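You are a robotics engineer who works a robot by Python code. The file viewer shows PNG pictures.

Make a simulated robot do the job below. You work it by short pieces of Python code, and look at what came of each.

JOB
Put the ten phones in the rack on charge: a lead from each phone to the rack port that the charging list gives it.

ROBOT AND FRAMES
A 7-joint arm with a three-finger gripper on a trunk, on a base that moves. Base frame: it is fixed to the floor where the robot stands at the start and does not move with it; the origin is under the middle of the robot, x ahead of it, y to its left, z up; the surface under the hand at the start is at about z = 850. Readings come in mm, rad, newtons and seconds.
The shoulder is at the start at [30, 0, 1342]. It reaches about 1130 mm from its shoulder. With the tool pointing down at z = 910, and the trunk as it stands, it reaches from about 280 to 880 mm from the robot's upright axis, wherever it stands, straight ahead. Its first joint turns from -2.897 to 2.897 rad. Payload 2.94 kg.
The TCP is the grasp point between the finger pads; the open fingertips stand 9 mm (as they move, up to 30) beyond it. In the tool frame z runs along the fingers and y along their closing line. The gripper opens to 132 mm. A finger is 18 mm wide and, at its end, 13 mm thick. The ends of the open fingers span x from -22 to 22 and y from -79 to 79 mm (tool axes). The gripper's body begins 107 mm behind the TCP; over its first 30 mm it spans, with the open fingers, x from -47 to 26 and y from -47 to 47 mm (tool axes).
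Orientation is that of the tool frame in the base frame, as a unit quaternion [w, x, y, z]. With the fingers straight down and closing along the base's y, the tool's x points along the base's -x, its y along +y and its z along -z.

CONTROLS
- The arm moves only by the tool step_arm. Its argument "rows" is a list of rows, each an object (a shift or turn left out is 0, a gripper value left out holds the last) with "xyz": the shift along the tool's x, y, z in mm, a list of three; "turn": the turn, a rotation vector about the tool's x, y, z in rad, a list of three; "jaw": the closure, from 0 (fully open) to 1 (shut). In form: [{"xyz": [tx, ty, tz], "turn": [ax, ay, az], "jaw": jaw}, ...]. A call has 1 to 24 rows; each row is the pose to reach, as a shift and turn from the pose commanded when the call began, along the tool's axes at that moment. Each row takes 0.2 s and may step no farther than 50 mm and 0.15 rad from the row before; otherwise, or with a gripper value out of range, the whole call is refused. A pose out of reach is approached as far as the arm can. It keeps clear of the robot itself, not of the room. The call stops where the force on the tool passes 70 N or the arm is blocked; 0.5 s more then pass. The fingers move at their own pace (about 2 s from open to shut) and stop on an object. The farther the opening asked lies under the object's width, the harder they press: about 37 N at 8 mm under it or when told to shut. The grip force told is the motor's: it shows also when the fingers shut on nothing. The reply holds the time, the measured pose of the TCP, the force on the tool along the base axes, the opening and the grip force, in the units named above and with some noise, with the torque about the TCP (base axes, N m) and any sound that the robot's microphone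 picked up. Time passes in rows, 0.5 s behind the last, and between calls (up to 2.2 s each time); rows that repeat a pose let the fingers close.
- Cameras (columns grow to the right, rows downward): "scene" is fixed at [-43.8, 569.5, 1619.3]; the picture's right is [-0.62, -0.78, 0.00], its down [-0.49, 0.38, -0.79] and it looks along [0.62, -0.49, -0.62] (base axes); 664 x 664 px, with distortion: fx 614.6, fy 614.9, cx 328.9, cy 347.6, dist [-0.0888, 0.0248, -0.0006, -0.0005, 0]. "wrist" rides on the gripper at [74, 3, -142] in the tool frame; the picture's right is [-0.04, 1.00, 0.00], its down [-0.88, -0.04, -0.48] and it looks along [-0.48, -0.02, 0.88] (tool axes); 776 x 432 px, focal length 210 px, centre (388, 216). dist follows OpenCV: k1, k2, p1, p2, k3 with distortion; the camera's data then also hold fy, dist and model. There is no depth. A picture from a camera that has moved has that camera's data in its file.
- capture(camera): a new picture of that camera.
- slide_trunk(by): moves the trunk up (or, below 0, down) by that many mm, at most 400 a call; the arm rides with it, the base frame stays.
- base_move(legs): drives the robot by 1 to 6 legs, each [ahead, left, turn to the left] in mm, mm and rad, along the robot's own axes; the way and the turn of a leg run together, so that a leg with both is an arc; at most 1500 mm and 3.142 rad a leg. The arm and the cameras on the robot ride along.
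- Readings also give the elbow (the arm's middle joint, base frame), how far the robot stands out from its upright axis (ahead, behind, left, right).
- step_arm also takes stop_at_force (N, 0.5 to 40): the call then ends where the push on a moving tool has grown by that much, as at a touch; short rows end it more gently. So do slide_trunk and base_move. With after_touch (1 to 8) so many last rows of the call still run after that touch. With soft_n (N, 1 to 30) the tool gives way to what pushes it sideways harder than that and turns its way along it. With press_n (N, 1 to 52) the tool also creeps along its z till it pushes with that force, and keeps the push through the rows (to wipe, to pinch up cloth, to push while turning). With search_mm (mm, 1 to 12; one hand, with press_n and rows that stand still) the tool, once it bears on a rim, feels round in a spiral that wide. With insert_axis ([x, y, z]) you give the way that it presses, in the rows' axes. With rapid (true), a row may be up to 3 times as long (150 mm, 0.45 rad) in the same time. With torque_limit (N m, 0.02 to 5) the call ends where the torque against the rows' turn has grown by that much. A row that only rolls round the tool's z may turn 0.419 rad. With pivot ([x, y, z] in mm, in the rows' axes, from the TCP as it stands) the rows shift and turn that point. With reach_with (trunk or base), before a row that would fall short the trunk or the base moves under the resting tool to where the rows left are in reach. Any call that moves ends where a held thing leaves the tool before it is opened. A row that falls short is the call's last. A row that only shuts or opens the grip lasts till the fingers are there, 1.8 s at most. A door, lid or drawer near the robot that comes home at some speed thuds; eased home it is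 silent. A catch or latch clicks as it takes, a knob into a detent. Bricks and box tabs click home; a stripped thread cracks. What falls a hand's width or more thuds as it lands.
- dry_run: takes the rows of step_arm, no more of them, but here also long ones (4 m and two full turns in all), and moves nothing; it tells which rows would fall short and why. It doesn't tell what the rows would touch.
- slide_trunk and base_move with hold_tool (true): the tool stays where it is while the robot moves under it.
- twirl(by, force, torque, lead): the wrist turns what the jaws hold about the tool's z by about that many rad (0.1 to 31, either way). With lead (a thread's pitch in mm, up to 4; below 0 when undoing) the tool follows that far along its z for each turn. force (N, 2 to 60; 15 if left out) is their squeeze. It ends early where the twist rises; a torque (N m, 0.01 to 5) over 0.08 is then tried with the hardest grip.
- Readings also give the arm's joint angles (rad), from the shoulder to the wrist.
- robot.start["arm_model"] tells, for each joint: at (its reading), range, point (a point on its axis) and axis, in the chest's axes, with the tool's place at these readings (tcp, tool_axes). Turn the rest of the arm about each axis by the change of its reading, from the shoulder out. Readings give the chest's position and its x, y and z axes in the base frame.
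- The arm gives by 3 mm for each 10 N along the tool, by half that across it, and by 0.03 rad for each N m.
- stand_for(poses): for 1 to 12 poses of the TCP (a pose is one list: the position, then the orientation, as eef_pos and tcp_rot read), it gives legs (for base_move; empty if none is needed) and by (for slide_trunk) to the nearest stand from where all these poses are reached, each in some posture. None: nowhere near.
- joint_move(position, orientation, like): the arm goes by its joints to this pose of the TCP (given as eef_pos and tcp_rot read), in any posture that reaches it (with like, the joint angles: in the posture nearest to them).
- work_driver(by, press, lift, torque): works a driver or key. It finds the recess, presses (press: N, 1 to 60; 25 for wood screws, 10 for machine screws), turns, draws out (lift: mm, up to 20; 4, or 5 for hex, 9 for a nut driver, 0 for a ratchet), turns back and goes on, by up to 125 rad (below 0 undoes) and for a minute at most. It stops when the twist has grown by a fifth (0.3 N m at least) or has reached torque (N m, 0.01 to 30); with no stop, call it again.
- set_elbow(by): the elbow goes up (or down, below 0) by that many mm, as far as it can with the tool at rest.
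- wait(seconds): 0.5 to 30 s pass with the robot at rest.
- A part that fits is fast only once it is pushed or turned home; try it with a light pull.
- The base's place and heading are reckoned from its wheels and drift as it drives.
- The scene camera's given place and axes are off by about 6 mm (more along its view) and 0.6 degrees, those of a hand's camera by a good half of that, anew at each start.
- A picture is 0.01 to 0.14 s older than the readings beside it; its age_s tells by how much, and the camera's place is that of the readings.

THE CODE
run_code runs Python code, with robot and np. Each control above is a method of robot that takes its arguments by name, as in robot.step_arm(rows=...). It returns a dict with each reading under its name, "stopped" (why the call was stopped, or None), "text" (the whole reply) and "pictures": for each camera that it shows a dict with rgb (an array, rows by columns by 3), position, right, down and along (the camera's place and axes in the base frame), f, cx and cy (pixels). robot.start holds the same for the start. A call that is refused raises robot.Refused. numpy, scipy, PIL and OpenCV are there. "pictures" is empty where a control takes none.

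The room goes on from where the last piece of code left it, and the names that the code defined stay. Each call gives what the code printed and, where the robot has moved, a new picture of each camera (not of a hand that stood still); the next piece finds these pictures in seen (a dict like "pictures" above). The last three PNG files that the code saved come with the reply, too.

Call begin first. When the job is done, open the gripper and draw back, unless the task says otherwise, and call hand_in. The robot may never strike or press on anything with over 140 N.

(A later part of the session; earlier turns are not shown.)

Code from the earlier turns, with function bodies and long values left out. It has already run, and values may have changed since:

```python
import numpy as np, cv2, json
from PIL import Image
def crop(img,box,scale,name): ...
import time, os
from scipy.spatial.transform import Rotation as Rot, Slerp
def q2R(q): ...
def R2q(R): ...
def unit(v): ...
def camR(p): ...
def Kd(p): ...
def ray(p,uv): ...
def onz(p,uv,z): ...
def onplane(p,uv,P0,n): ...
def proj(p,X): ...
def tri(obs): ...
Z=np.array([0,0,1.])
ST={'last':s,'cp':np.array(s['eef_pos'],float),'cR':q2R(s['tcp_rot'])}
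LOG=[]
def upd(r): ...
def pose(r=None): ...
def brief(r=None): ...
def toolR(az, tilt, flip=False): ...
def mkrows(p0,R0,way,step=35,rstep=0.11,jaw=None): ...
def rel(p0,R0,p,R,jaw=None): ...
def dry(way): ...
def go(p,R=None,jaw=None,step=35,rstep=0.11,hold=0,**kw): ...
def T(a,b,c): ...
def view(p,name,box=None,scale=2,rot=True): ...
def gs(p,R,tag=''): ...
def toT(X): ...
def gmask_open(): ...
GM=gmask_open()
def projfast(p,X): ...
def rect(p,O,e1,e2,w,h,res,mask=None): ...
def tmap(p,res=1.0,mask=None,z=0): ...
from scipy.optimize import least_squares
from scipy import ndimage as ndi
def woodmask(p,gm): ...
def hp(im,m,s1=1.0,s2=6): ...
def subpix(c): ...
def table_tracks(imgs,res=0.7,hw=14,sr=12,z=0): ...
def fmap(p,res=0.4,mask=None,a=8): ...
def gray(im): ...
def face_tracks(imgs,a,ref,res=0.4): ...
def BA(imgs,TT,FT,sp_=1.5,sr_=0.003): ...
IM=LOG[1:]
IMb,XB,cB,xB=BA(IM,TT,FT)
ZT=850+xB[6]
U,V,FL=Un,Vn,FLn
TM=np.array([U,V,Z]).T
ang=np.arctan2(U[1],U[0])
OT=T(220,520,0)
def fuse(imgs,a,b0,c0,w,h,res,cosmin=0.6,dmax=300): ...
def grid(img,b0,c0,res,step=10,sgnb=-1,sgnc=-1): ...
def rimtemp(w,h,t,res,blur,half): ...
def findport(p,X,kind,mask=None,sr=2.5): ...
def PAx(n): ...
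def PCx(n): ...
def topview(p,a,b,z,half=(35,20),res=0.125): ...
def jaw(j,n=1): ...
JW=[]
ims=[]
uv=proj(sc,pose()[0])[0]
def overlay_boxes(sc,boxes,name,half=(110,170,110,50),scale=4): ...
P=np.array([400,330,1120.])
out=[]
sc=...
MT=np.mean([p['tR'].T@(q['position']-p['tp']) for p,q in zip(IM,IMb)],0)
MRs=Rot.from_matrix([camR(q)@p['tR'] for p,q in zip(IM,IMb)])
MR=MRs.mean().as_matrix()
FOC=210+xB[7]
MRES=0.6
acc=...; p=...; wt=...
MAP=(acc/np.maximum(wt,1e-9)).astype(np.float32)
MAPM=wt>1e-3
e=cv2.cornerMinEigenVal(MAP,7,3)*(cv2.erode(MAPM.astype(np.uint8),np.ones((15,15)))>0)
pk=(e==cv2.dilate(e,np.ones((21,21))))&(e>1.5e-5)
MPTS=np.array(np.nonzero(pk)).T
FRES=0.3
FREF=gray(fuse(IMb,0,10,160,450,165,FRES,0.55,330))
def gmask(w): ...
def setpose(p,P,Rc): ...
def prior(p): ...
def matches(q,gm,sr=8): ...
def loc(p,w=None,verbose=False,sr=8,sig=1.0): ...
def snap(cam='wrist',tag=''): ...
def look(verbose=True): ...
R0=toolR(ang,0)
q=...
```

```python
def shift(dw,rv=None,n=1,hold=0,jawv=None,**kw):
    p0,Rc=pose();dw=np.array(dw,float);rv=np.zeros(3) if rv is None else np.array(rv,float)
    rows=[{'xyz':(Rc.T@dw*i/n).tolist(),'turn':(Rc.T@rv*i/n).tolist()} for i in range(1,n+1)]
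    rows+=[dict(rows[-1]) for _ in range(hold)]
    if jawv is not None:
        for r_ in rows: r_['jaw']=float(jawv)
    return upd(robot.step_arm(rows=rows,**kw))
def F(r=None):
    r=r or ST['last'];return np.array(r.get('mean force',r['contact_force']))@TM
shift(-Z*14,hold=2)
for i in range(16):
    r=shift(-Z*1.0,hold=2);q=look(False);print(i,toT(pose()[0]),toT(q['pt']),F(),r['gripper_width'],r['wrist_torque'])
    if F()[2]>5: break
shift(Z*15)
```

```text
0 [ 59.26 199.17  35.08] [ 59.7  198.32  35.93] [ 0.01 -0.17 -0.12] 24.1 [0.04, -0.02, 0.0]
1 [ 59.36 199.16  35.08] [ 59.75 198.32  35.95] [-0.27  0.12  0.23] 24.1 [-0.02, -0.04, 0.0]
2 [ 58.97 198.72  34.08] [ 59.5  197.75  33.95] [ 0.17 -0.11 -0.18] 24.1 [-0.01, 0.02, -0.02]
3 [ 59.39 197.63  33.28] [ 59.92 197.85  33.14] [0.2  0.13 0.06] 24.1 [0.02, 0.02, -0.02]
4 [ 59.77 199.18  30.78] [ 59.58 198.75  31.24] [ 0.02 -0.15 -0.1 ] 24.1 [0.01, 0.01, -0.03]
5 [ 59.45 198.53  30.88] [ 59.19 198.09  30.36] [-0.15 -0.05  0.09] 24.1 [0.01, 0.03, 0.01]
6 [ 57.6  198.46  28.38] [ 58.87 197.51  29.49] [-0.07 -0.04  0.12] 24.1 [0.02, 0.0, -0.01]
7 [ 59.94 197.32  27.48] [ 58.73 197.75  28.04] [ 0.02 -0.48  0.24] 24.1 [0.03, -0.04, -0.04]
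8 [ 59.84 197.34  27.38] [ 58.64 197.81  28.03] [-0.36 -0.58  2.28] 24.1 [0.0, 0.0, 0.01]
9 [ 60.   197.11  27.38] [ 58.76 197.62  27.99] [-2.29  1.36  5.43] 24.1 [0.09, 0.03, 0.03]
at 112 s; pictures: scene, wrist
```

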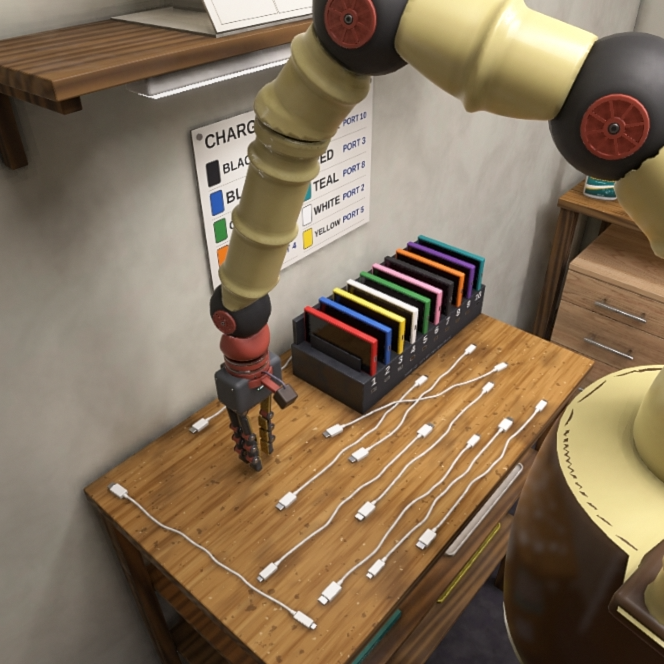

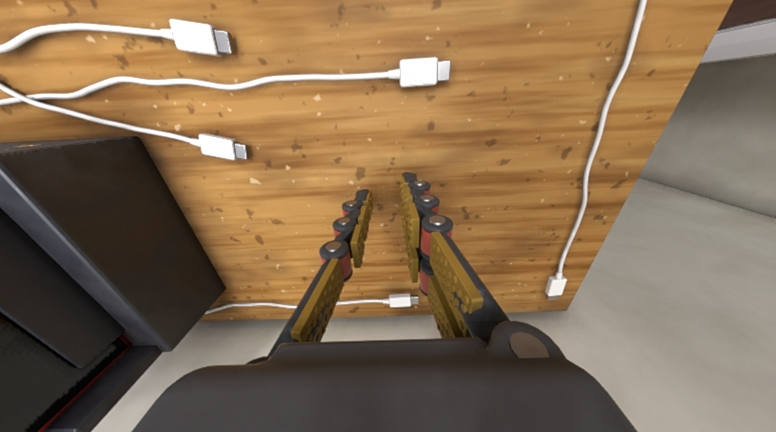

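```python
from scipy.spatial import ConvexHull
DIM={'A':dict(L=26,W=16,H=7.5,r=1.0,sl=9,sw=12,sh=4.5),'C':dict(L=26,W=12,H=6.5,r=1.0,sl=6.5,sw=8.3,sh=2.5)}
# plug frame: origin at centre of body, x toward tip, y width, z thickness
def boxpts(x0,x1,w,h): return np.array([[x,y,z] for x in (x0,x1) for y in (-w/2,w/2) for z in (-h/2,h/2)],float)
def hull2(uv): return uv[ConvexHull(uv).vertices]
def edge_obs(q,P,Rp,D,sr=3.0,gm=None):
    r=D['r'];B=boxpts(-D['L']/2+r,D['L']/2-r,D['W']-2*r,D['H']-2*r);Xw=P+B@Rp.T
    uv,d=projfast(q,Xw)
    if d.min()<30 or uv[:,0].min()<3 or uv[:,0].max()>772 or uv[:,1].min()<3 or uv[:,1].max()>428: return []
    hv=ConvexHull(uv).vertices;cen=uv.mean(0);px=FOC/d.mean()
    shell=hull2(projfast(q,P+boxpts(D['L']/2,D['L']/2+D['sl'],D['sw'],D['sh'])@Rp.T)[0]).astype(np.float32)
    boot=hull2(projfast(q,P+boxpts(-D['L']/2-12,-D['L']/2,5.6,5.0)@Rp.T)[0]).astype(np.float32)
    if gm is None: gm=gmask(q.get('w',132))
    if 'bl' not in q: q['bl']=q['rgb'].astype(np.float32).min(-1)
    out=[];ts=np.arange(-sr-1.5,sr+1.51,0.125)
    for i,j in zip(hv,np.roll(hv,-1)):
        e=uv[j]-uv[i];l=np.linalg.norm(e)
        if l<2: continue
        n=np.array([e[1],-e[0]])/l
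        if np.dot(n,uv[i]-cen)<0:n=-n
        k=int(l/1.2)
        for t in (np.arange(k)+0.5)/k:
            if min(t,1-t)*l<0.6: continue
            Xb=B[i]*(1-t)+B[j]*t;u0=projfast(q,P+Rp@Xb)[0]+n*r*px;u1=u0+n*0.8
            if cv2.pointPolygonTest(boot,(float(u1[0]),float(u1[1])),True)>-0.8: continue
            ins=cv2.pointPolygonTest(shell,(float(u1[0]),float(u1[1])),True)>-0.3
            if gm[int(round(u0[1])),int(round(u0[0]))]==0: continue
            pts=u0+ts[:,None]*n;v=ndi.map_coordinates(q['bl'],[pts[:,1],pts[:,0]],order=1)
            g=np.zeros_like(v);g[6:-6]=v[:-12]-v[12:]
            sc=g*np.exp(-0.5*(ts/(sr*0.9))**2)*(np.abs(ts)<=sr);m=np.argmax(sc)
            if g[m]<35 or m<12 or m>len(ts)-13: continue
            hi=v[m-12:m].max();lo=v[m:m+13].min()
            if hi<120: continue
            mid=(hi+lo)/2;a=m-12+np.argmax(v[m-12:m])
            while a<m+12 and v[a+1]>mid: a+=1
            tt=ts[a]+0.125*(v[a]-mid)/max(v[a]-v[a+1],1e-3)
            out.append((Xb/np.array([D['L']/2-r,D['W']/2-r,D['H']/2-r]),n,u0+n*tt,0.4 if ins else 1.0))
    return out
def flatR(yaw): 
    d=np.cos(yaw)*U+np.sin(yaw)*V;return np.array([d,np.cross(Z,d),Z]).T
def fitplug(qs,P,Rp,kind,free='flat',dims=False,srs=(4,2.5,1.5,1.5),gms=None,sig=None):
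    D=dict(DIM[kind]);P=np.array(P,float);grow=0.0
    for sr in srs:
        obs=[(q,edge_obs(q,P,Rp,D,sr,None if gms is None else gms[k])) for k,q in enumerate(qs)]
        obs=[(q,np.array([o[0] for o in ob]),np.array([o[1] for o in ob]),np.array([o[2] for o in ob]),np.array([o[3] for o in ob])) for q,ob in obs if len(ob)>5]
        if not obs: return None
        def ap(x):
            D2=dict(D)
            if dims:
                for k,v in zip('LWHr',x[7:11]): D2[k]=D[k]+v
            if free=='flat':
                P2=P+U*x[0]+V*x[1];P2[2]=ZT+D2['H']/2;R2=Rot.from_rotvec(Z*x[5]*0.05).as_matrix()@Rp
            else:
                P2=P+TM@x[:3];R2=Rp@Rot.from_rotvec(x[3:6]*0.05).as_matrix()
            return P2,R2,D2
        def res(x):
            P2,R2,D2=ap(x);r=D2['r'];o=[]
            for q,Xn,n,u,w in obs:
                uv,d=projfast(q,P2+(Xn*[D2['L']/2-r,D2['W']/2-r,D2['H']/2-r])@R2.T)
                cs=np.linalg.norm(P2-q['position'])/d.mean();rad=unit(uv.mean(0)-[388,216]);k=np.sqrt(1+(n@rad)**2*(cs**2-1))
                o.append((((uv-u)*n).sum(1)+r*FOC/d*k+x[6])*w)
            return np.concatenate(o+[x[:6]*(0.02 if sig is None else np.array(sig)),[x[6]*2],x[7:]*0.05])
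        so=least_squares(res,np.zeros(11),loss='soft_l1',f_scale=0.25);P,Rp,D=ap(so.x)
    n=sum(len(o[4]) for o in obs)
    return dict(P=P,R=Rp,D=D,n=n,nv=len(obs),rms=float(np.median(np.abs(so.fun[:n]))),grow=so.x[6],kind=kind)
def pinfo(f):
    Rr=TM.T@f['R'];return 'P %s yaw %.1f pitch %.1f roll %.1f n %d/%d med %.2f grow %.2f'%(toT(f['P']),np.degrees(np.arctan2(Rr[1,0],Rr[0,0])),np.degrees(np.arcsin(Rr[2,0])),np.degrees(np.arctan2(Rr[2,1],Rr[2,2])),f['n'],f['nv'],f['rms'],f['grow'])
def drawplug(q,f,scale=8,half=32,rot=True,extra=None):
    D=f['D'];c=projfast(q,f['P'])[0];x0,y0=int(c[0])-half,int(c[1])-half
    im=np.array(Image.fromarray(q['rgb']).crop((x0,y0,x0+2*half,y0+2*half)).resize((2*half*scale,2*half*scale),Image.BICUBIC))
    for B,col in [(boxpts(-D['L']/2,D['L']/2,D['W'],D['H']),(255,0,0)),(boxpts(D['L']/2,D['L']/2+D['sl'],D['sw'],D['sh']),(0,0,255))]:
        u=(projfast(q,f['P']+B@f['R'].T)[0]-[x0,y0]+0.5)*scale
        for i in range(8):
            for j in range(i):
                if (i^j) in (1,2,4): cv2.line(im,tuple(u[i].astype(int)),tuple(u[j].astype(int)),col,1)
    for pts in (extra or []):
        u=(projfast(q,pts)[0]-[x0,y0]+0.5)*scale;cv2.polylines(im,[u.astype(np.int32)],True,(0,255,0),1)
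    return np.ascontiguousarray(im[::-1,::-1]) if rot else im
for q in IMb: q['w']=132
for kind,a,b,yaw in [('A',-109,-38,-90),('A',-208.5,-141,-90),('C',-135.3,-210,-90),('C',-185.3,-72.5,-90)]:
    P=T(a,b,3.5);qs=[q for q in IMb if np.linalg.norm(q['position']-P)<330]
    f=fitplug(qs,P,flatR(np.radians(yaw)),kind,dims=True);print(kind,pinfo(f),{k:round(v,2) for k,v in f['D'].items()})
```

```text
A P [-108.44  -37.13    3.87] yaw -91.2 pitch 0.0 roll 0.0 n 507/10 med 0.16 grow 0.02 {'L': np.float64(24.82), 'W': np.float64(15.8), 'H': np.float64(7.73), 'r': np.float64(1.4), 'sl': 9, 'sw': 12, 'sh': 4.5}
A P [-208.93 -140.51    5.14] yaw -89.4 pitch 0.0 roll 0.0 n 137/8 med 0.14 grow 0.10 {'L': np.float64(26.37), 'W': np.float64(4.46), 'H': np.float64(10.28), 'r': np.float64(5.3), 'sl': 9, 'sw': 12, 'sh': 4.5}
C P [-135.46 -213.78    5.36] yaw -91.5 pitch 0.0 roll 0.0 n 101/9 med 0.10 grow 1.11 {'L': np.float64(15.81), 'W': np.float64(10.1), 'H': np.float64(10.73), 'r': np.float64(5.02), 'sl': 6.5, 'sw': 8.3, 'sh': 2.5}
C P [-185.53  -76.81    4.89] yaw -89.7 pitch 0.0 roll 0.0 n 80/9 med 0.08 grow 0.24 {'L': np.float64(14.64), 'W': np.float64(11.54), 'H': np.float64(9.79), 'r': np.float64(4.8), 'sl': 6.5, 'sw': 8.3, 'sh': 2.5}
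at 112 s; pictures: none, as the robot has not moved
```

```python
rows_=[]
for kind,a,b,yaw in [('A',-109,-38,-90),('A',-208.5,-141,-90),('C',-135.3,-210,-90),('C',-52,-281,-90)]:
    P=T(a,b,3.5);qs=[q for q in IMb if np.linalg.norm(q['position']-P)<300]
    f=fitplug(qs,P,flatR(np.radians(yaw)),kind);print(kind,pinfo(f))
    qs=[q for q in qs if len(edge_obs(q,f['P'],f['R'],f['D']))>10];qs.sort(key=lambda q:np.linalg.norm(q['position']-P))
    ims=[drawplug(q,f,6,34) for q in qs[:4]];ims+=[ims[0]*0]*(4-len(ims));rows_.append(np.hstack(ims))
Image.fromarray(np.vstack(rows_)).save('a.png')
```

```text
A P [-108.36  -37.56    3.75] yaw -91.5 pitch 0.0 roll 0.0 n 498/9 med 0.16 grow -0.20
A P [-209.08 -141.24    3.75] yaw -90.2 pitch 0.0 roll 0.0 n 417/7 med 0.21 grow -0.26
C P [-135.24 -210.41    3.25] yaw -89.6 pitch 0.0 roll 0.0 n 341/8 med 0.15 grow -0.09
C P [ -48.39 -286.83    3.25] yaw -89.4 pitch 0.0 roll 0.0 n 427/11 med 0.28 grow -0.34
at 112 s; pictures: a.png
```

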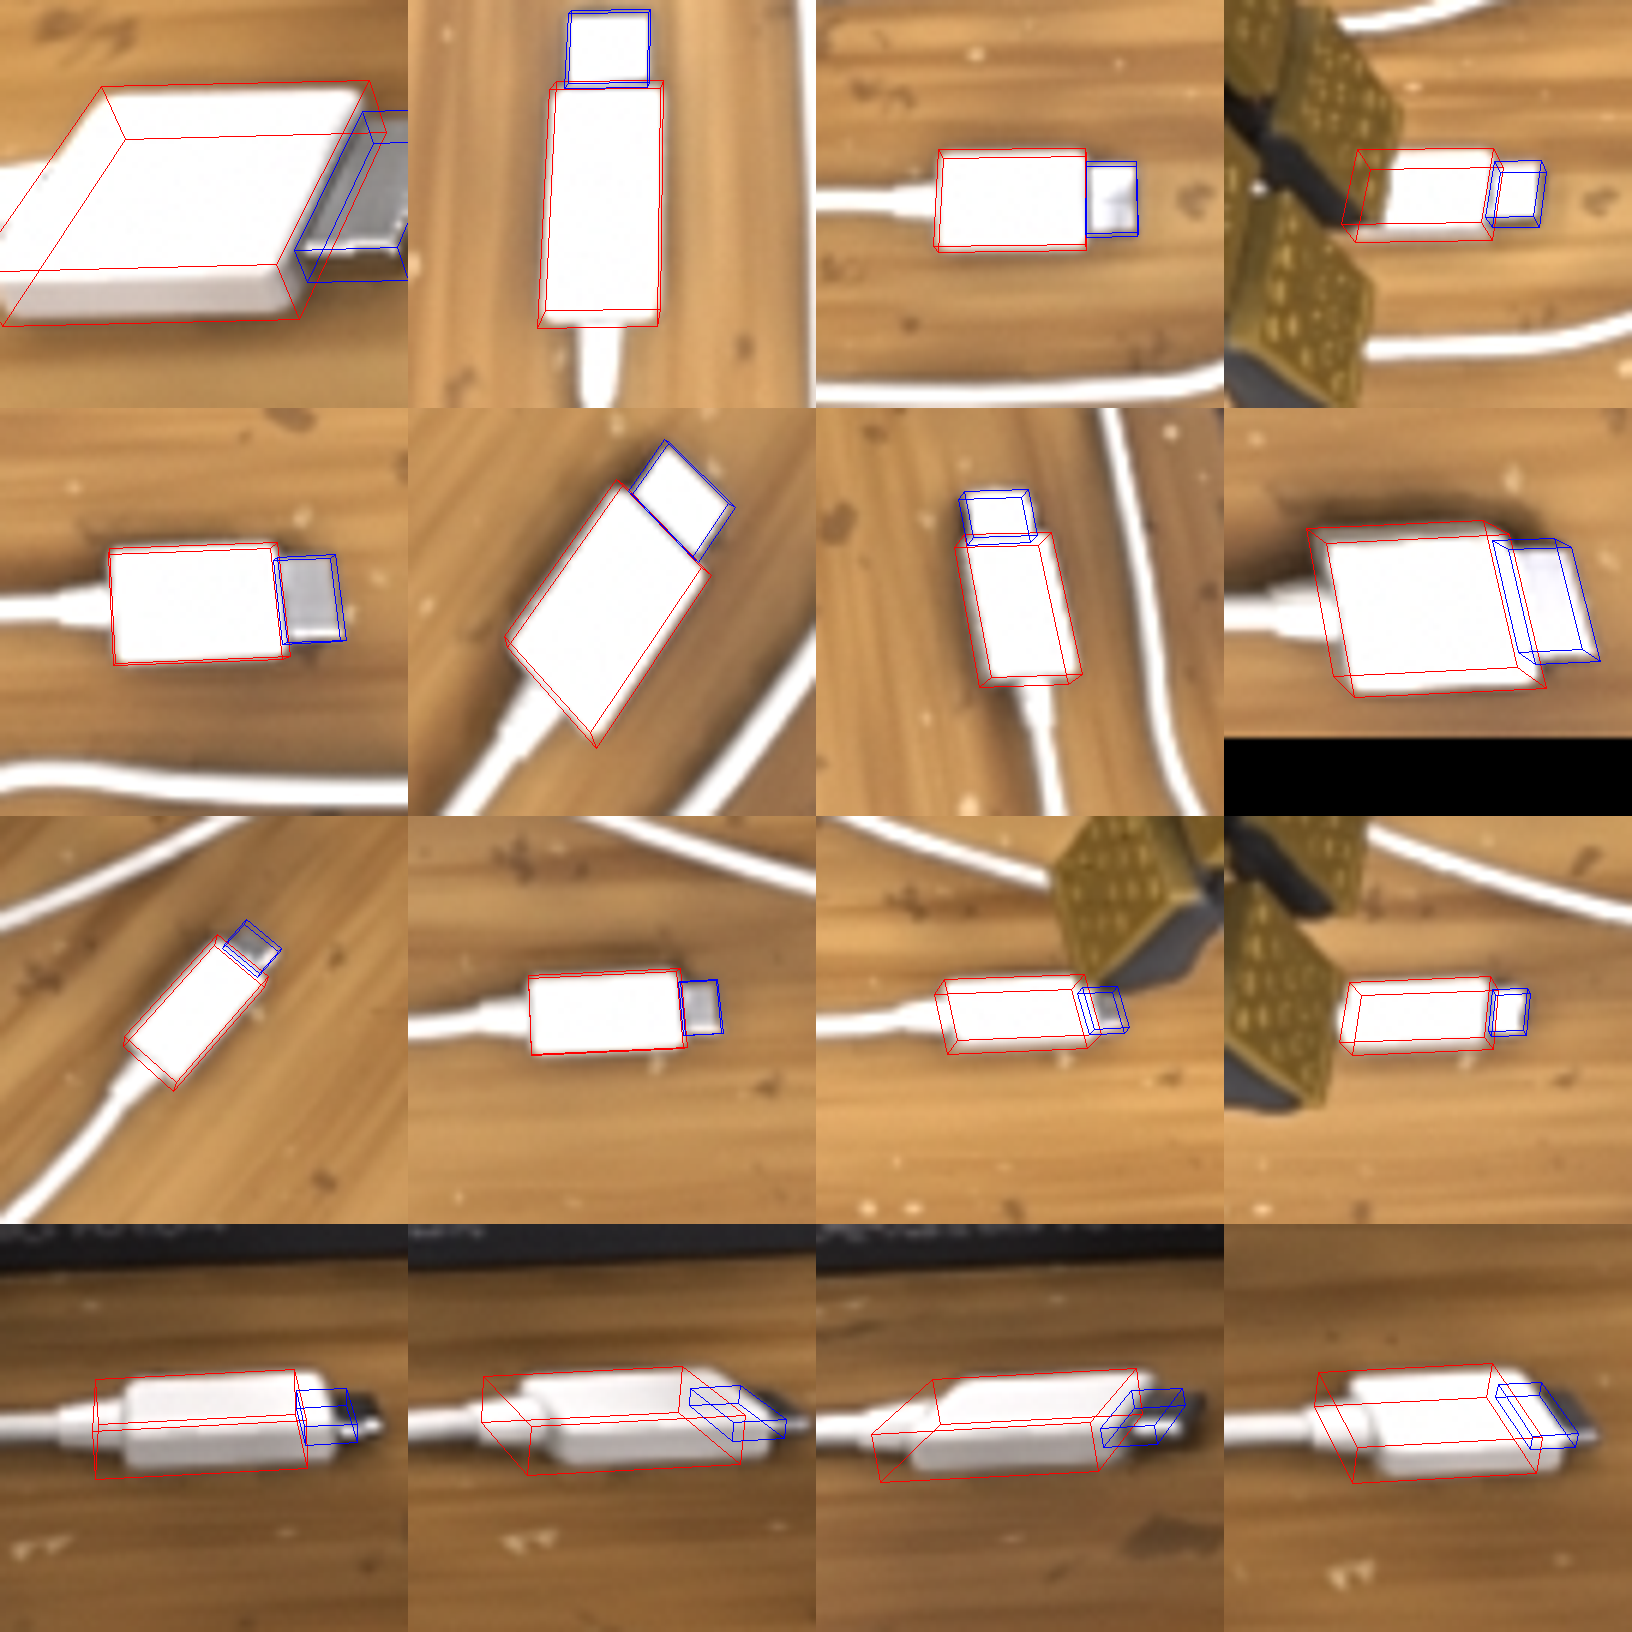

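```python
def findplug(q,a,b,yawd,kind,rng=14,yr=20,gm=None):
    D=DIM[kind];res=0.5;best=(-9,);gm=gmask(q.get('w',132)) if gm is None else gm
    xs=np.arange(-26,24.1,res)[None,:];ys=np.arange(-13,13.1,res)[:,None]
    tp=((np.abs(xs)<=13)&(np.abs(ys)<=D['W']/2))*1.0+((xs<-13)&(np.abs(ys)<=np.where(xs>-21,2.5,1.8)))*1.0+((xs>13.5)&(xs<13+D['sl'])&(np.abs(ys)<=D['sw']/2))*0.55
    tp=cv2.GaussianBlur(tp.astype(np.float32),(0,0),1.0)
    for yd in np.arange(yawd-yr,yawd+yr+0.1,4):
        Rp=flatR(np.radians(yd));O=T(a,b,D['H']-1)-Rp[:,0]*(26+rng)-Rp[:,1]*(13+rng)
        im,m,d=rect(q,O,Rp[:,0],Rp[:,1],tp.shape[1]+int(2*rng/res),tp.shape[0]+int(2*rng/res),res,gm)
        w=np.clip((im.astype(np.float32).min(-1)-100)/110,0,1)*m
        c=cv2.matchTemplate(w.astype(np.float32),tp,cv2.TM_CCOEFF_NORMED);j,i=np.unravel_index(np.argmax(c),c.shape)
        if c[j,i]>best[0]: best=(c[j,i],O+Rp[:,0]*(26+i*res)+Rp[:,1]*(13+j*res),Rp)
    P=best[1].copy();P[2]=ZT+D['H']/2
    f=fitplug([q],P,best[2],kind,srs=(2,1.5,1.2),gms=[gm])
    if f is None: f=dict(P=P,R=best[2],D=D,n=0,nv=0,rms=9,grow=0,kind=kind)
    f['score']=best[0];return f
def w2j(w): return float(np.interp(w,[0,5.8,13.3,20,26.7,39.8,52.8,131.9],[1,0.95,0.9,0.85,0.8,0.7,0.6,0]))
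def servo(pt,Rt,tol=0.5,rtol=0.35,n=4,verbose=False,gain=1.0):
    for i in range(n+1):
        q=look(False);e=pt-q['pt'];er=Rot.from_matrix(Rt@q['Rt'].T).as_rotvec()
        if verbose: print('  servo',q['n'],e@TM,np.degrees(er)@TM)
        if (np.abs(e@TM)<=tol).all() and np.degrees(np.linalg.norm(er))<rtol or i==n: return q
        shift(e*gain,er,n=int(max(1,np.ceil(np.linalg.norm(e)/20),np.ceil(np.linalg.norm(er)/0.1))),hold=1)
jaw(w2j(12));q=servo(T(60,200,29),R0,1.0,verbose=True)
for i in range(10):
    r=shift(-Z*0.8,hold=2);q=look(False);print(i,toT(q['pt']),F(),r['gripper_width'])
    if F()[2]>2: break
shift(Z*40,n=2);jaw(w2j(26))
best=None
for q in IMb:
    if q['tag'] in('d7','e4','e3'):
        f=findplug(q,25,80,72,'A');print(q['tag'],f['score'],pinfo(f))
```

```text
servo (152, 0, 0.1) [  0.56   1.94 -12.26] [ 0.23 -0.21 -0.05]
  servo (148, 0, 0.1) [-0.74  0.02  0.62] [-0.02  0.03 -0.06]
0 [ 60.82 199.97  27.83] [ 0.29  0.48 -0.1 ] 11.8
1 [ 61.13 200.    27.13] [0.25 0.73 0.16] 11.8
2 [ 60.46 200.11  26.88] [ 0.89 -0.16  0.82] 11.8
3 [ 60.43 200.15  26.82] [-0.49  0.13  5.25] 11.8
d7 0.72518444 P [12.66 66.47  3.75] yaw 76.3 pitch 0.0 roll 0.0 n 43/1 med 0.12 grow -0.11
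e3 0.7716431 P [14.14 70.3   3.75] yaw 75.0 pitch 0.0 roll 0.0 n 40/1 med 0.21 grow -0.41
e4 0.71241987 P [13.02 68.82  3.75] yaw 79.8 pitch 0.0 roll 0.0 n 32/1 med 0.14 grow -0.11
at 118 s; pictures: scene, wrist
```

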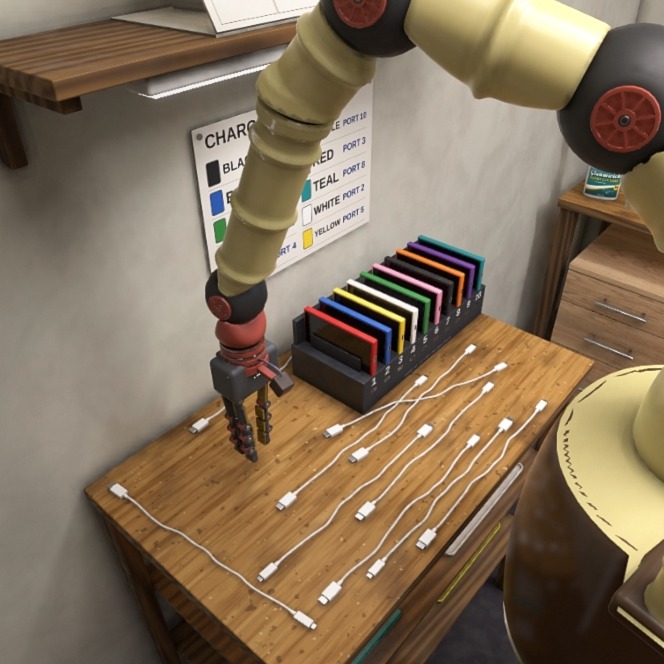

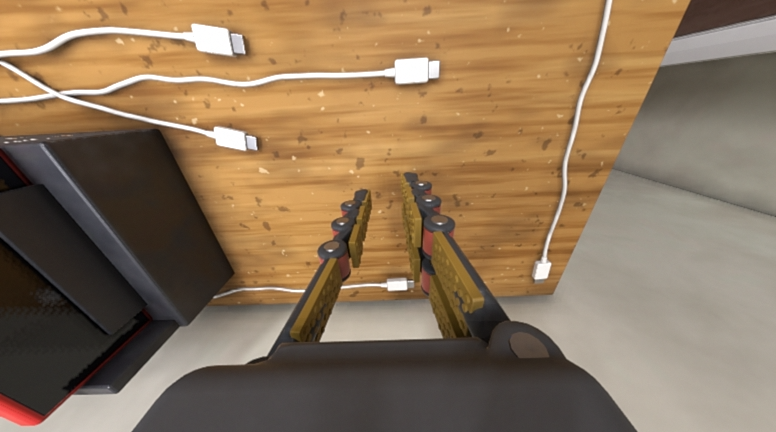

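```python
def tipz(w): return float(np.interp(w,[0,12,24,40,60],[25.4,26.87,28.03,29.2,29.9]))
def graspPose(f,xc=-12.0,h=28.0):
    d=f['R'][:,0].copy();d[2]=0;d=unit(d);Rt=toolR(np.arctan2(d[1],d[0]),0)
    p=f['P']+d*xc;p[2]=ZT+h;return p,Rt
f=dict(P=T(13,68,3.75),R=flatR(np.radians(76)))
p,Rt=graspPose(f,h=75)
go(p+Z*30,Rt);go(p-Rt[:,0]*30,Rt);q1=look()
go(p-Z*25,Rt);q2=look()
ims=[]
for q in (q1,q2):
    f=findplug(q,13,68,76,'A');print(f['score'],pinfo(f));ims.append(drawplug(q,f,10,36))
Image.fromarray(np.hstack(ims)).save('a.png')
```

```text
loc (118, 0, 0.14) tool [15.38 84.33 73.38] d prior [ 0.13 -0.86 -0.43] d eef [ 0.49 -1.62 -1.1 ] rot [ 0.03 -0.08  0.12]
loc (103, 0, 0.13) tool [11.2  56.01 48.77] d prior [-0.59 -0.66  0.72] d eef [-1.32 -2.72  0.29] rot [ 0.05 -0.07  0.05]
0.9633238 P [11.15 62.9   3.75] yaw 76.0 pitch 0.0 roll 0.0 n 53/1 med 0.08 grow 0.03
0.7956289 P [11.34 63.4   3.75] yaw 75.5 pitch 0.0 roll 0.0 n 27/1 med 0.14 grow 0.16
at 125 s; pictures: scene, wrist, a.png
```

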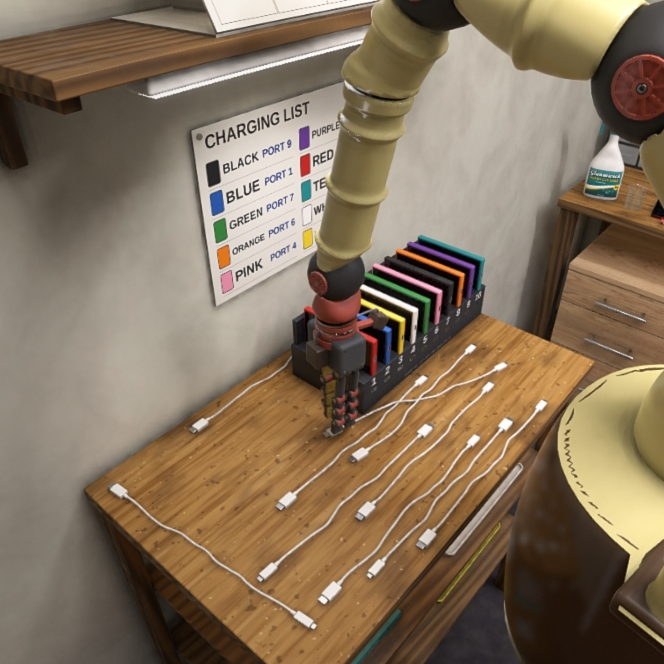

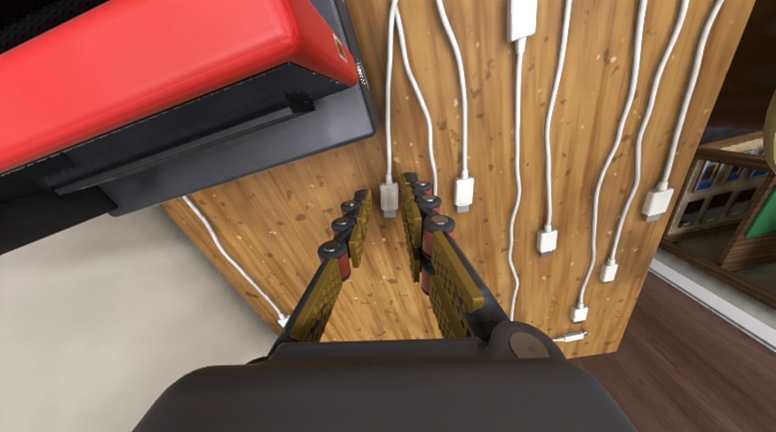

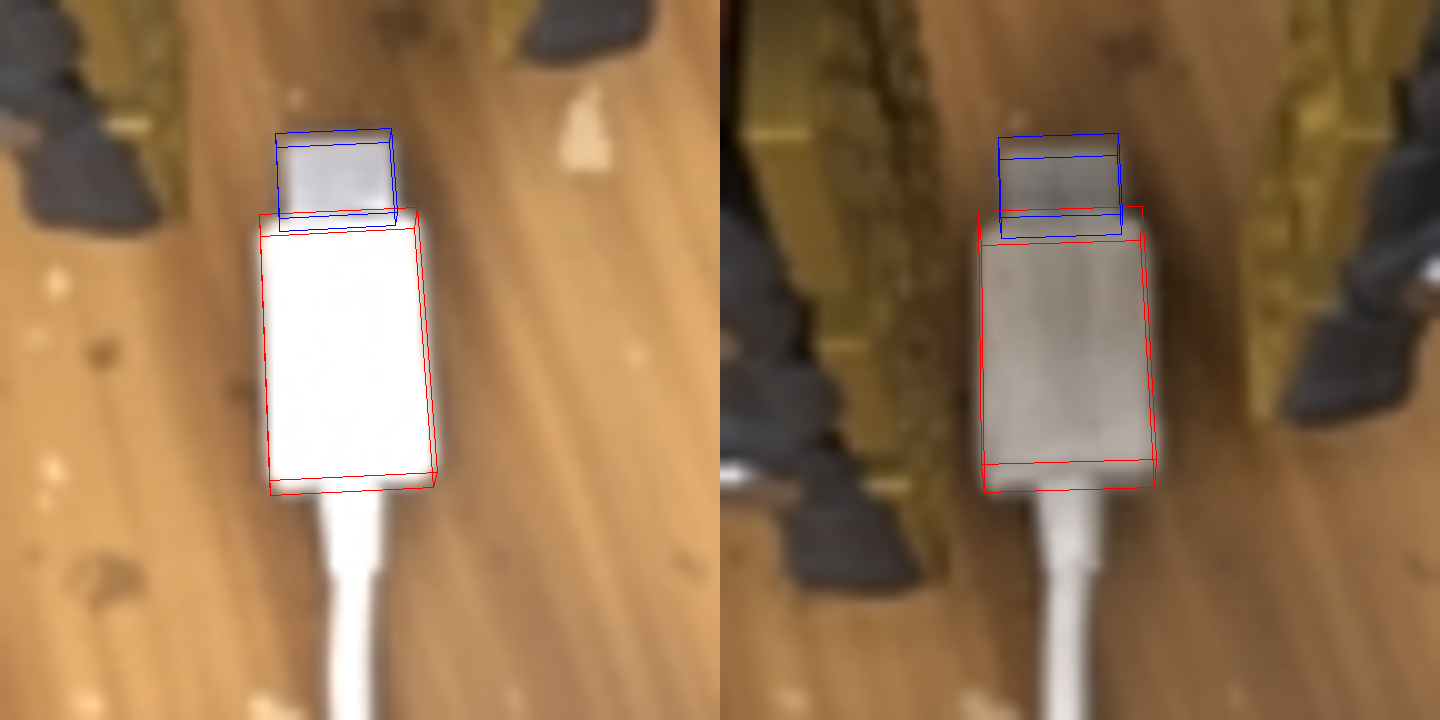

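```python
f=findplug(q1,13,68,76,'A');fA=f
jaw(w2j(23))
p,Rt=graspPose(f,-11.5,38)
q=servo(p,Rt,0.6,verbose=True)
p[2]=ZT+28.3
q=servo(p,Rt,(0.6,0.6,0.5),verbose=True);print(F())
f0=findplug(q,*toT(f['P'])[:2],76,'A',rng=4,yr=4);print(pinfo(f0))
jaw(w2j(8));upd(robot.wait(seconds=0.5));brief()
q3=look()
def inhand(q,f): 
    Rr=q['Rt'].T@f['R'];return q['Rt'].T@(f['P']-q['pt']),Rr
full=np.ones((432,776),np.uint8)
f1=fitplug([q3],f0['P'],f0['R'],'A',srs=(2,1.5,1.2),gms=[full]);print(pinfo(f1),inhand(q3,f1))
Image.fromarray(np.hstack([drawplug(q,f0,10,36),drawplug(q3,f1,10,36)])).save('a.png')
```

```text
servo (102, 0, 0.14) [ -3.2   -3.97 -10.34] [-0.14  0.   -0.28]
  servo (104, 0, 0.13) [0.34 0.23 0.42] [-0.19 -0.07 -0.29]
  servo (100, 0, 0.13) [-0.6   0.48 -0.57] [0.26 0.25 0.23]
  servo (98, 0, 0.12) [-0.43 -0.08  0.26] [-0.07 -0.18  0.2 ]
  servo (101, 0, 0.12) [-0.44 -0.08 -9.44] [-0.07 -0.19  0.2 ]
  servo (96, 0, 0.13) [ 0.62  0.85 -0.06] [-0.35  0.1  -0.29]
  servo (101, 0, 0.13) [-0.57 -0.02 -0.56] [0.39 0.05 0.19]
  servo (95, 0, 0.13) [ 0.49 -0.21  0.29] [-0.22 -0.01  0.29]
  servo (98, 0, 0.13) [-0.44 -0.19 -0.39] [ 0.18  0.17 -0.31]
[ 0.18 -0.13 -0.1 ]
P [12.32 64.15  3.75] yaw 73.8 pitch 0.0 roll 0.0 n 14/1 med 0.17 grow -0.72
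t 131.4 p [541.9, 89.7, 879.8] F [0.3, 1.0, 2.5] T [0.08, 0.02, 0.0] w 15.9 gf 30.6 stop None
    ['mean force: [0.56, 0.74, 1.74]']
loc (96, 0, 0.13) tool [ 8.97 51.66 28.93] d prior [-0.95 -0.6  -0.15] d eef [-1.45 -1.56  0.44] rot [-0.03  0.05 -0.07]
P [12.42 61.95  3.75] yaw 74.4 pitch 0.0 roll 0.0 n 46/1 med 0.09 grow 0.07 (array([-10.9 ,  -0.86,  25.14]), array([[-1.  , -0.03,  0.  ],
       [-0.03,  1.  , -0.  ],
       [-0.  , -0.  , -1.  ]]))
at 131 s; pictures: scene, wrist, a.png
```

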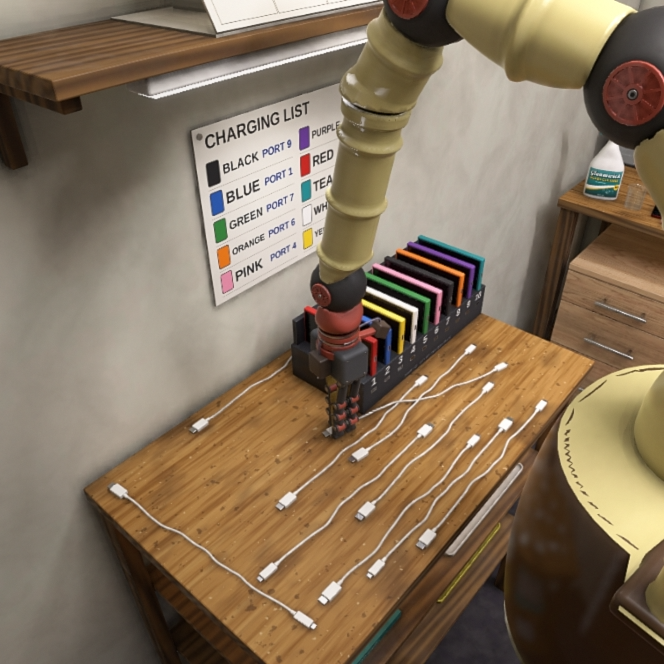

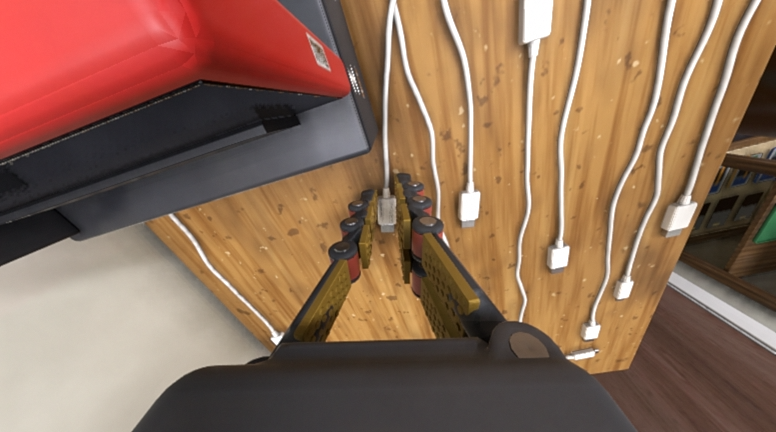

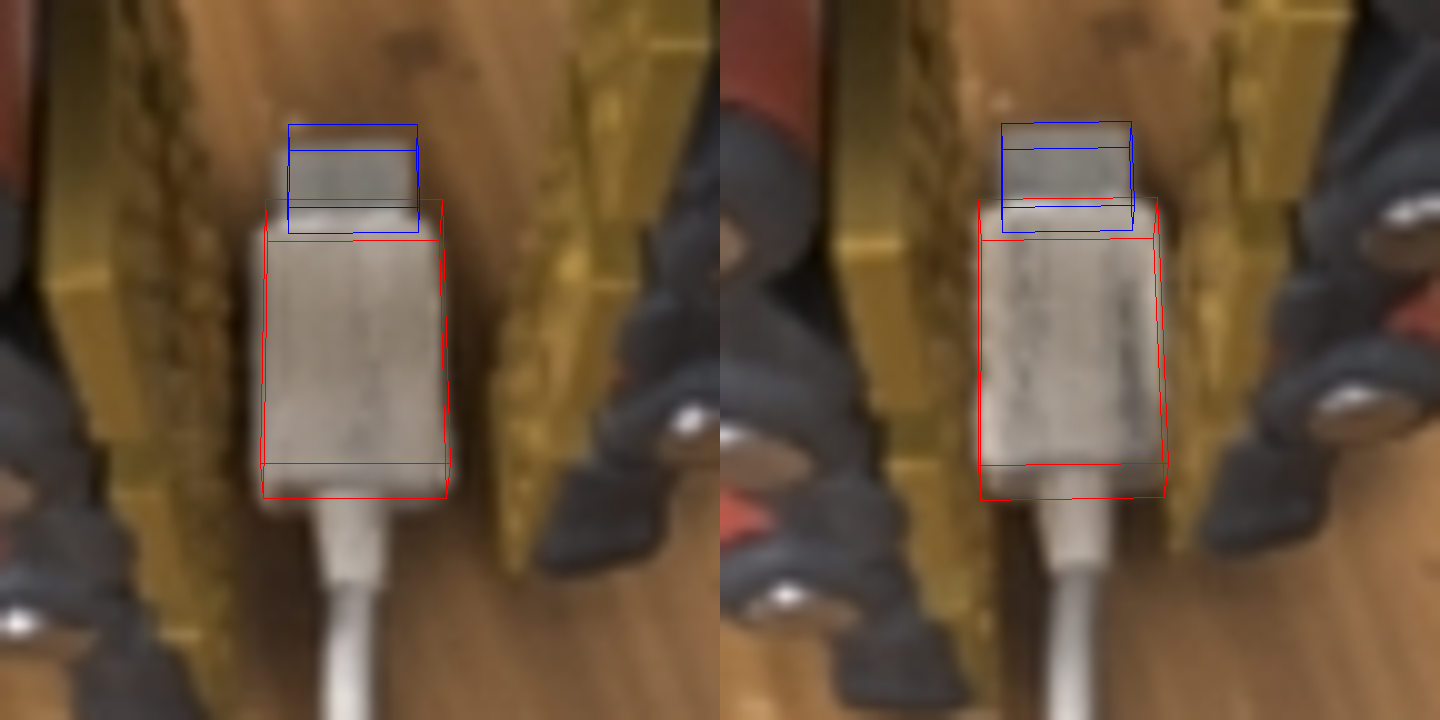

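```python
HP,HR=inhand(q3,f1)
def heldfit(q,HP,HR,kind,show=False):
    # fit x,y and yaw in the tool frame, keeping depth
    qq=setpose(q,T(0,0,28)+toolR(ang,0)@MT,MR@toolR(ang,0).T);qq.pop('bl',None)
    P=qq['pt']+qq['Rt']@HP;Rp=qq['Rt']@HR
    f=fitplug([qq],P,Rp,kind,free='6',srs=(2,1.5,1.2),gms=[full],sig=[0.02,0.02,30,30,30,0.02])
    if f is None: return HP,HR,None,qq
    return (*inhand(qq,f),f,qq)
shift(Z*15,n=2);q=snap();a,b,f,qq=heldfit(q,HP,HR,'A');print(a,b[:,0],pinfo(f));ims=[drawplug(qq,f,10,36)]
go(T(-60,60,200),toolR(ang+np.radians(60),0),step=25);brief()
q=snap();a,b,f,qq=heldfit(q,HP,HR,'A');print(a,b[:,0],pinfo(f));ims.append(drawplug(qq,f,10,36))
Image.fromarray(np.hstack(ims)).save('a.png')
```

```text
[-10.8   -0.8   25.14] [-1.   -0.02 -0.  ] P [10.8  -0.8   2.86] yaw -0.9 pitch 0.2 roll 0.1 n 31/1 med 0.09 grow 0.14
t 134.2 p [473.0, 84.0, 1049.8] F [0.3, -0.4, 0.4] T [0.01, 0.0, 0.03] w 15.9 gf 30.9 stop None
    ["joints allow a turn about the tool's z of: [4.014, -1.92]"]
[-12.21  -0.99  25.14] [-1.   -0.01 -0.  ] P [12.21 -0.99  2.86] yaw -0.7 pitch 0.2 roll 0.1 n 52/1 med 0.22 grow -0.20
at 134 s; pictures: scene, wrist, a.png
```

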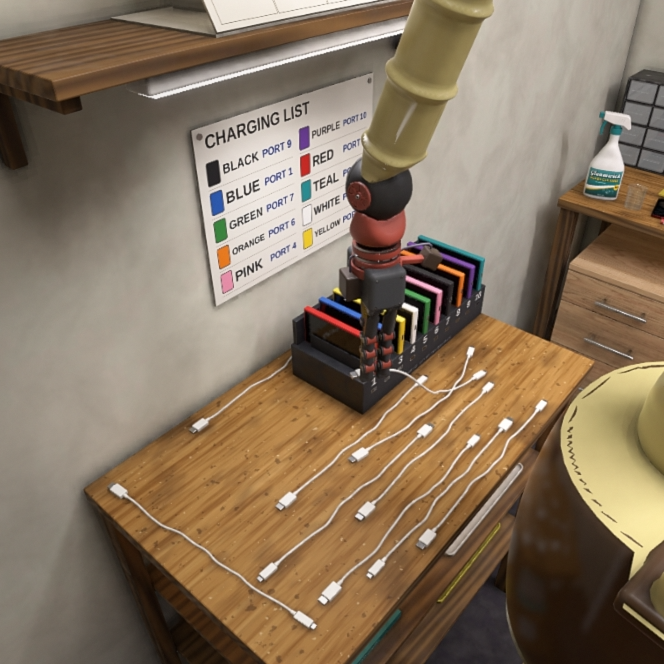

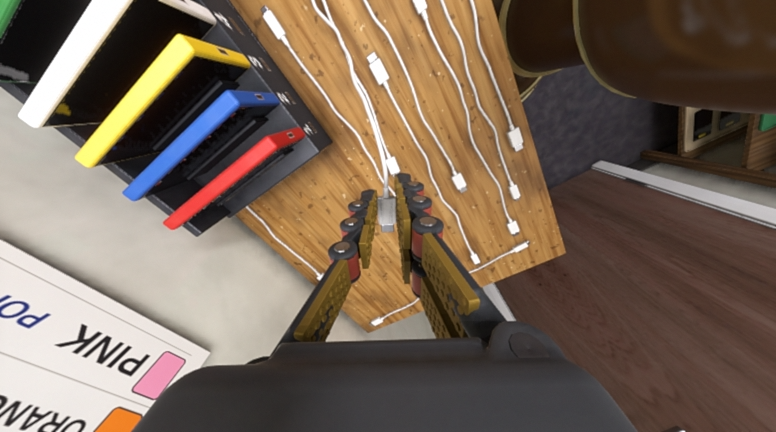

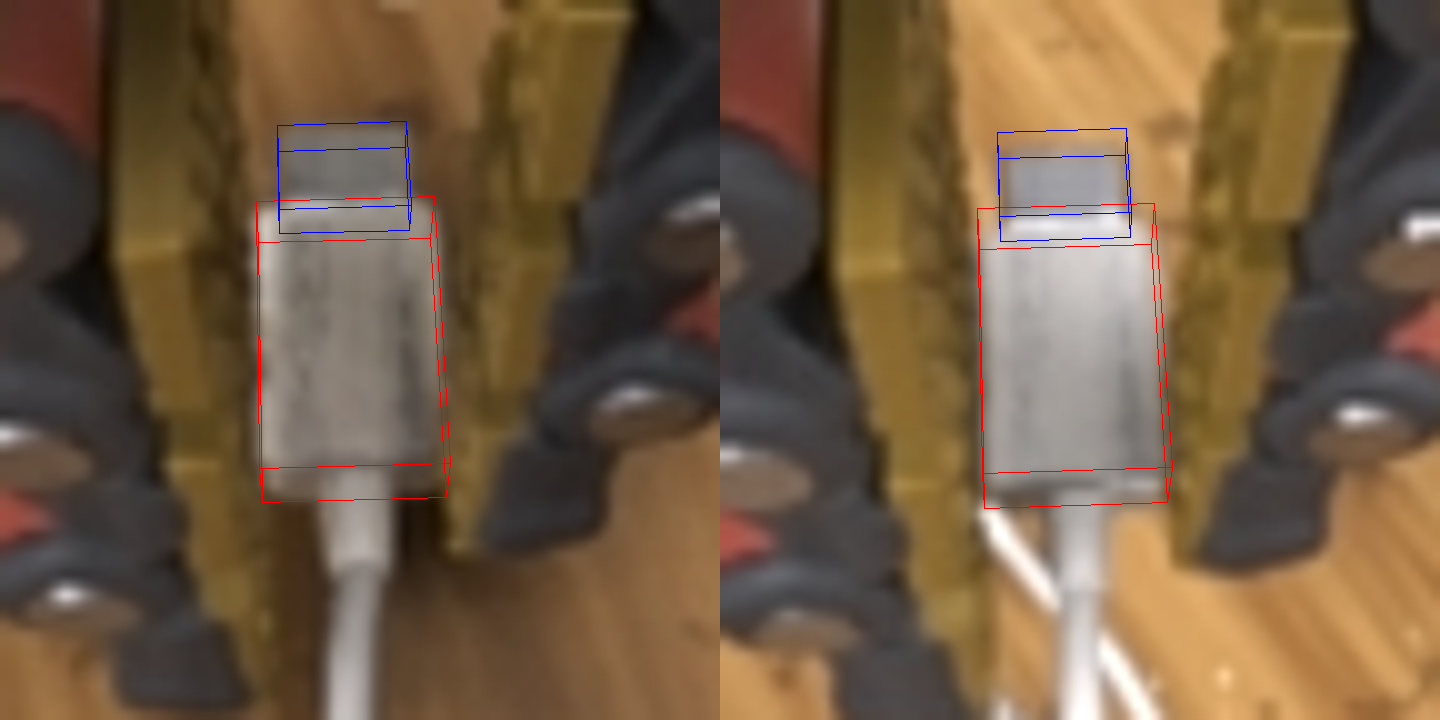

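```python
def scrop(box,scale=3,sc=None):
    sc=sc or snap('scene');im=Image.fromarray(sc['rgb']).crop(box);return np.array(im.resize((int(im.width*scale),int(im.height*scale)),Image.BICUBIC))
i1=scrop((300,200,560,500),3)
go(T(-80,0,330),toolR(ang+np.radians(40),0),step=25)
i2=scrop((300,200,560,500),3)
Image.fromarray(np.hstack([i1,i2])).save('a.png')
```

```text
at 136 s; pictures: scene, wrist, a.png
```

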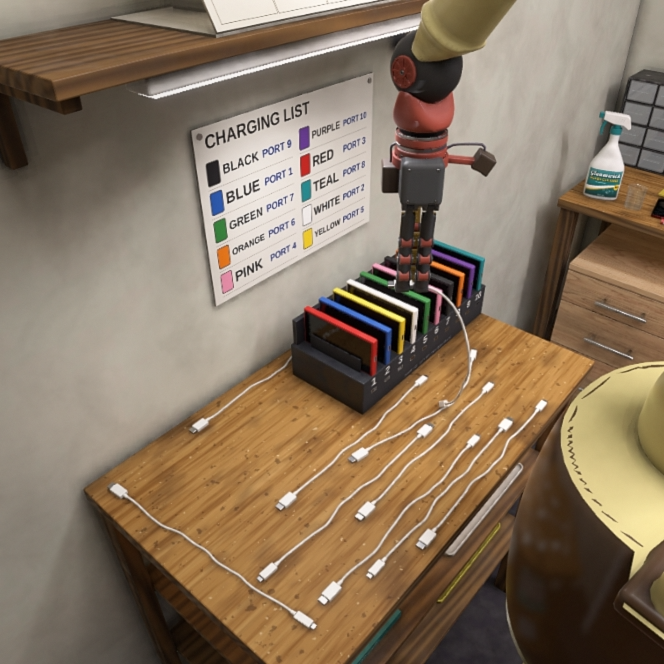

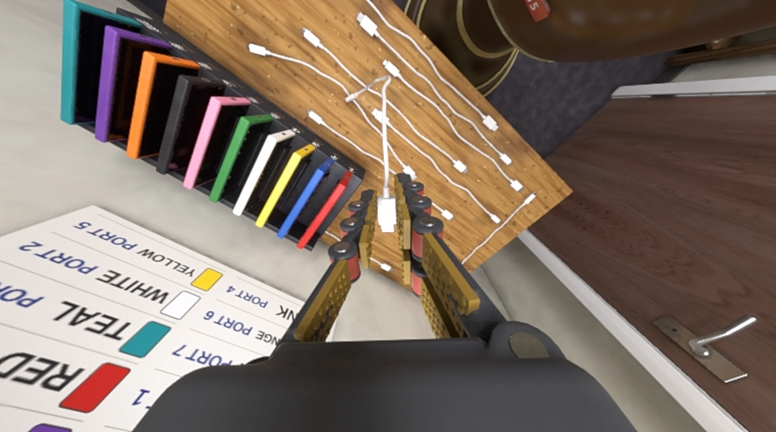

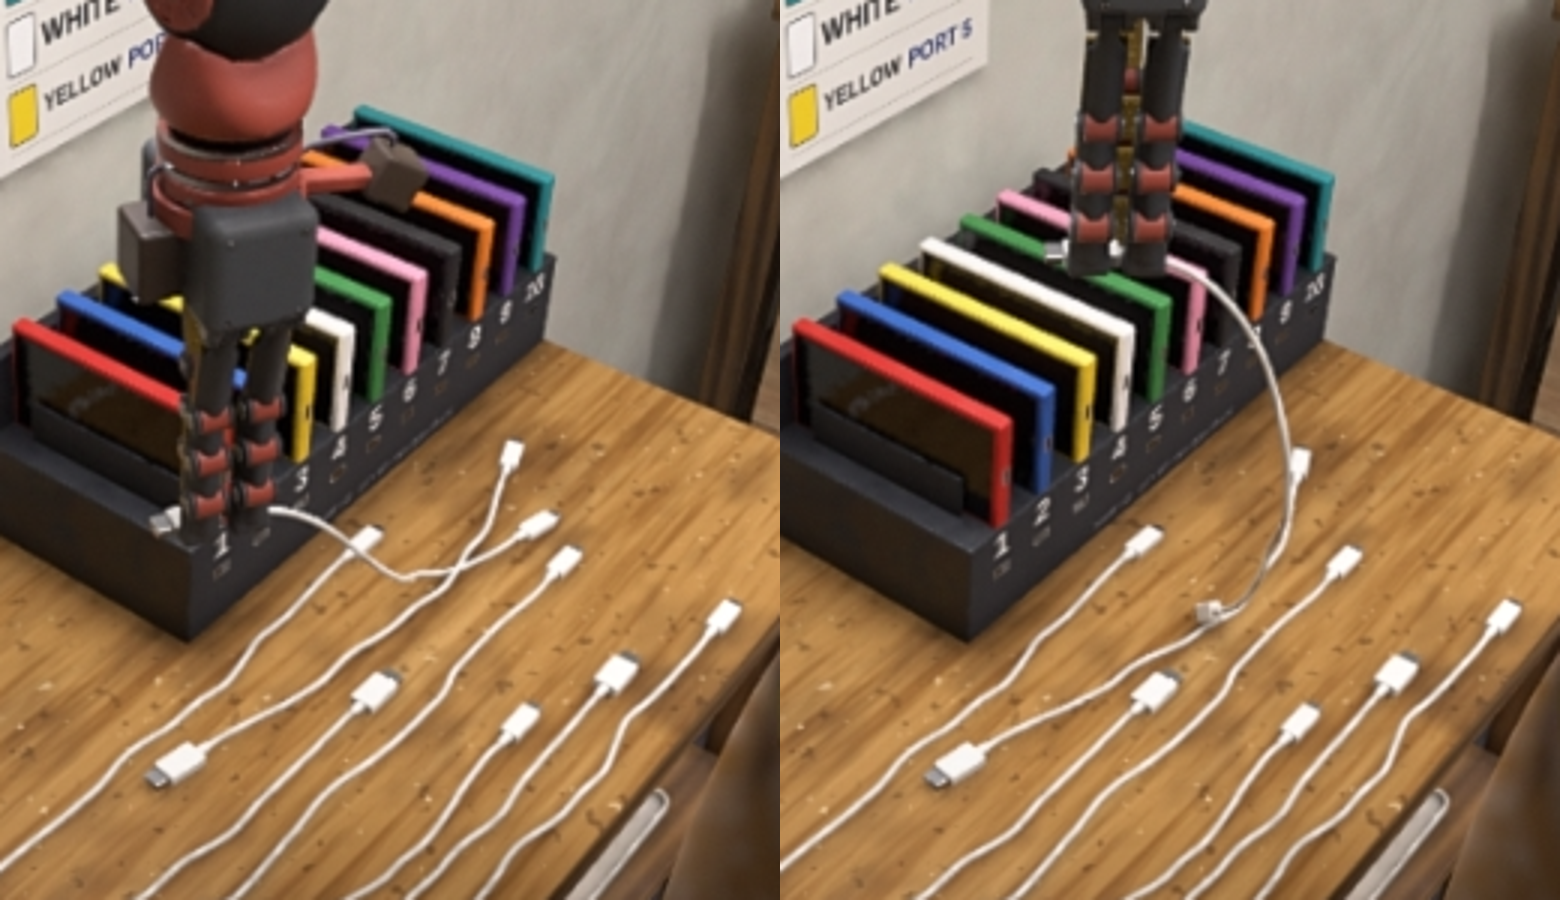

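```python
upd(robot.wait(seconds=2));i1=scrop((340,220,560,480),3.5)
go(T(-80,0,400),toolR(ang+np.radians(20),0),step=15);upd(robot.wait(seconds=2))
i2=scrop((340,200,560,460),3.5)
Image.fromarray(np.hstack([i1,i2])).save('a.png');print(ST['last']['joint angles'],ST['last']['elbow'])
```

```text
[-0.04, 0.054, 0.159, 2.124, 0.007, 0.798, -0.49] [129.5, 3.3, 1775.1]
at 142 s; pictures: scene, wrist, a.png
```

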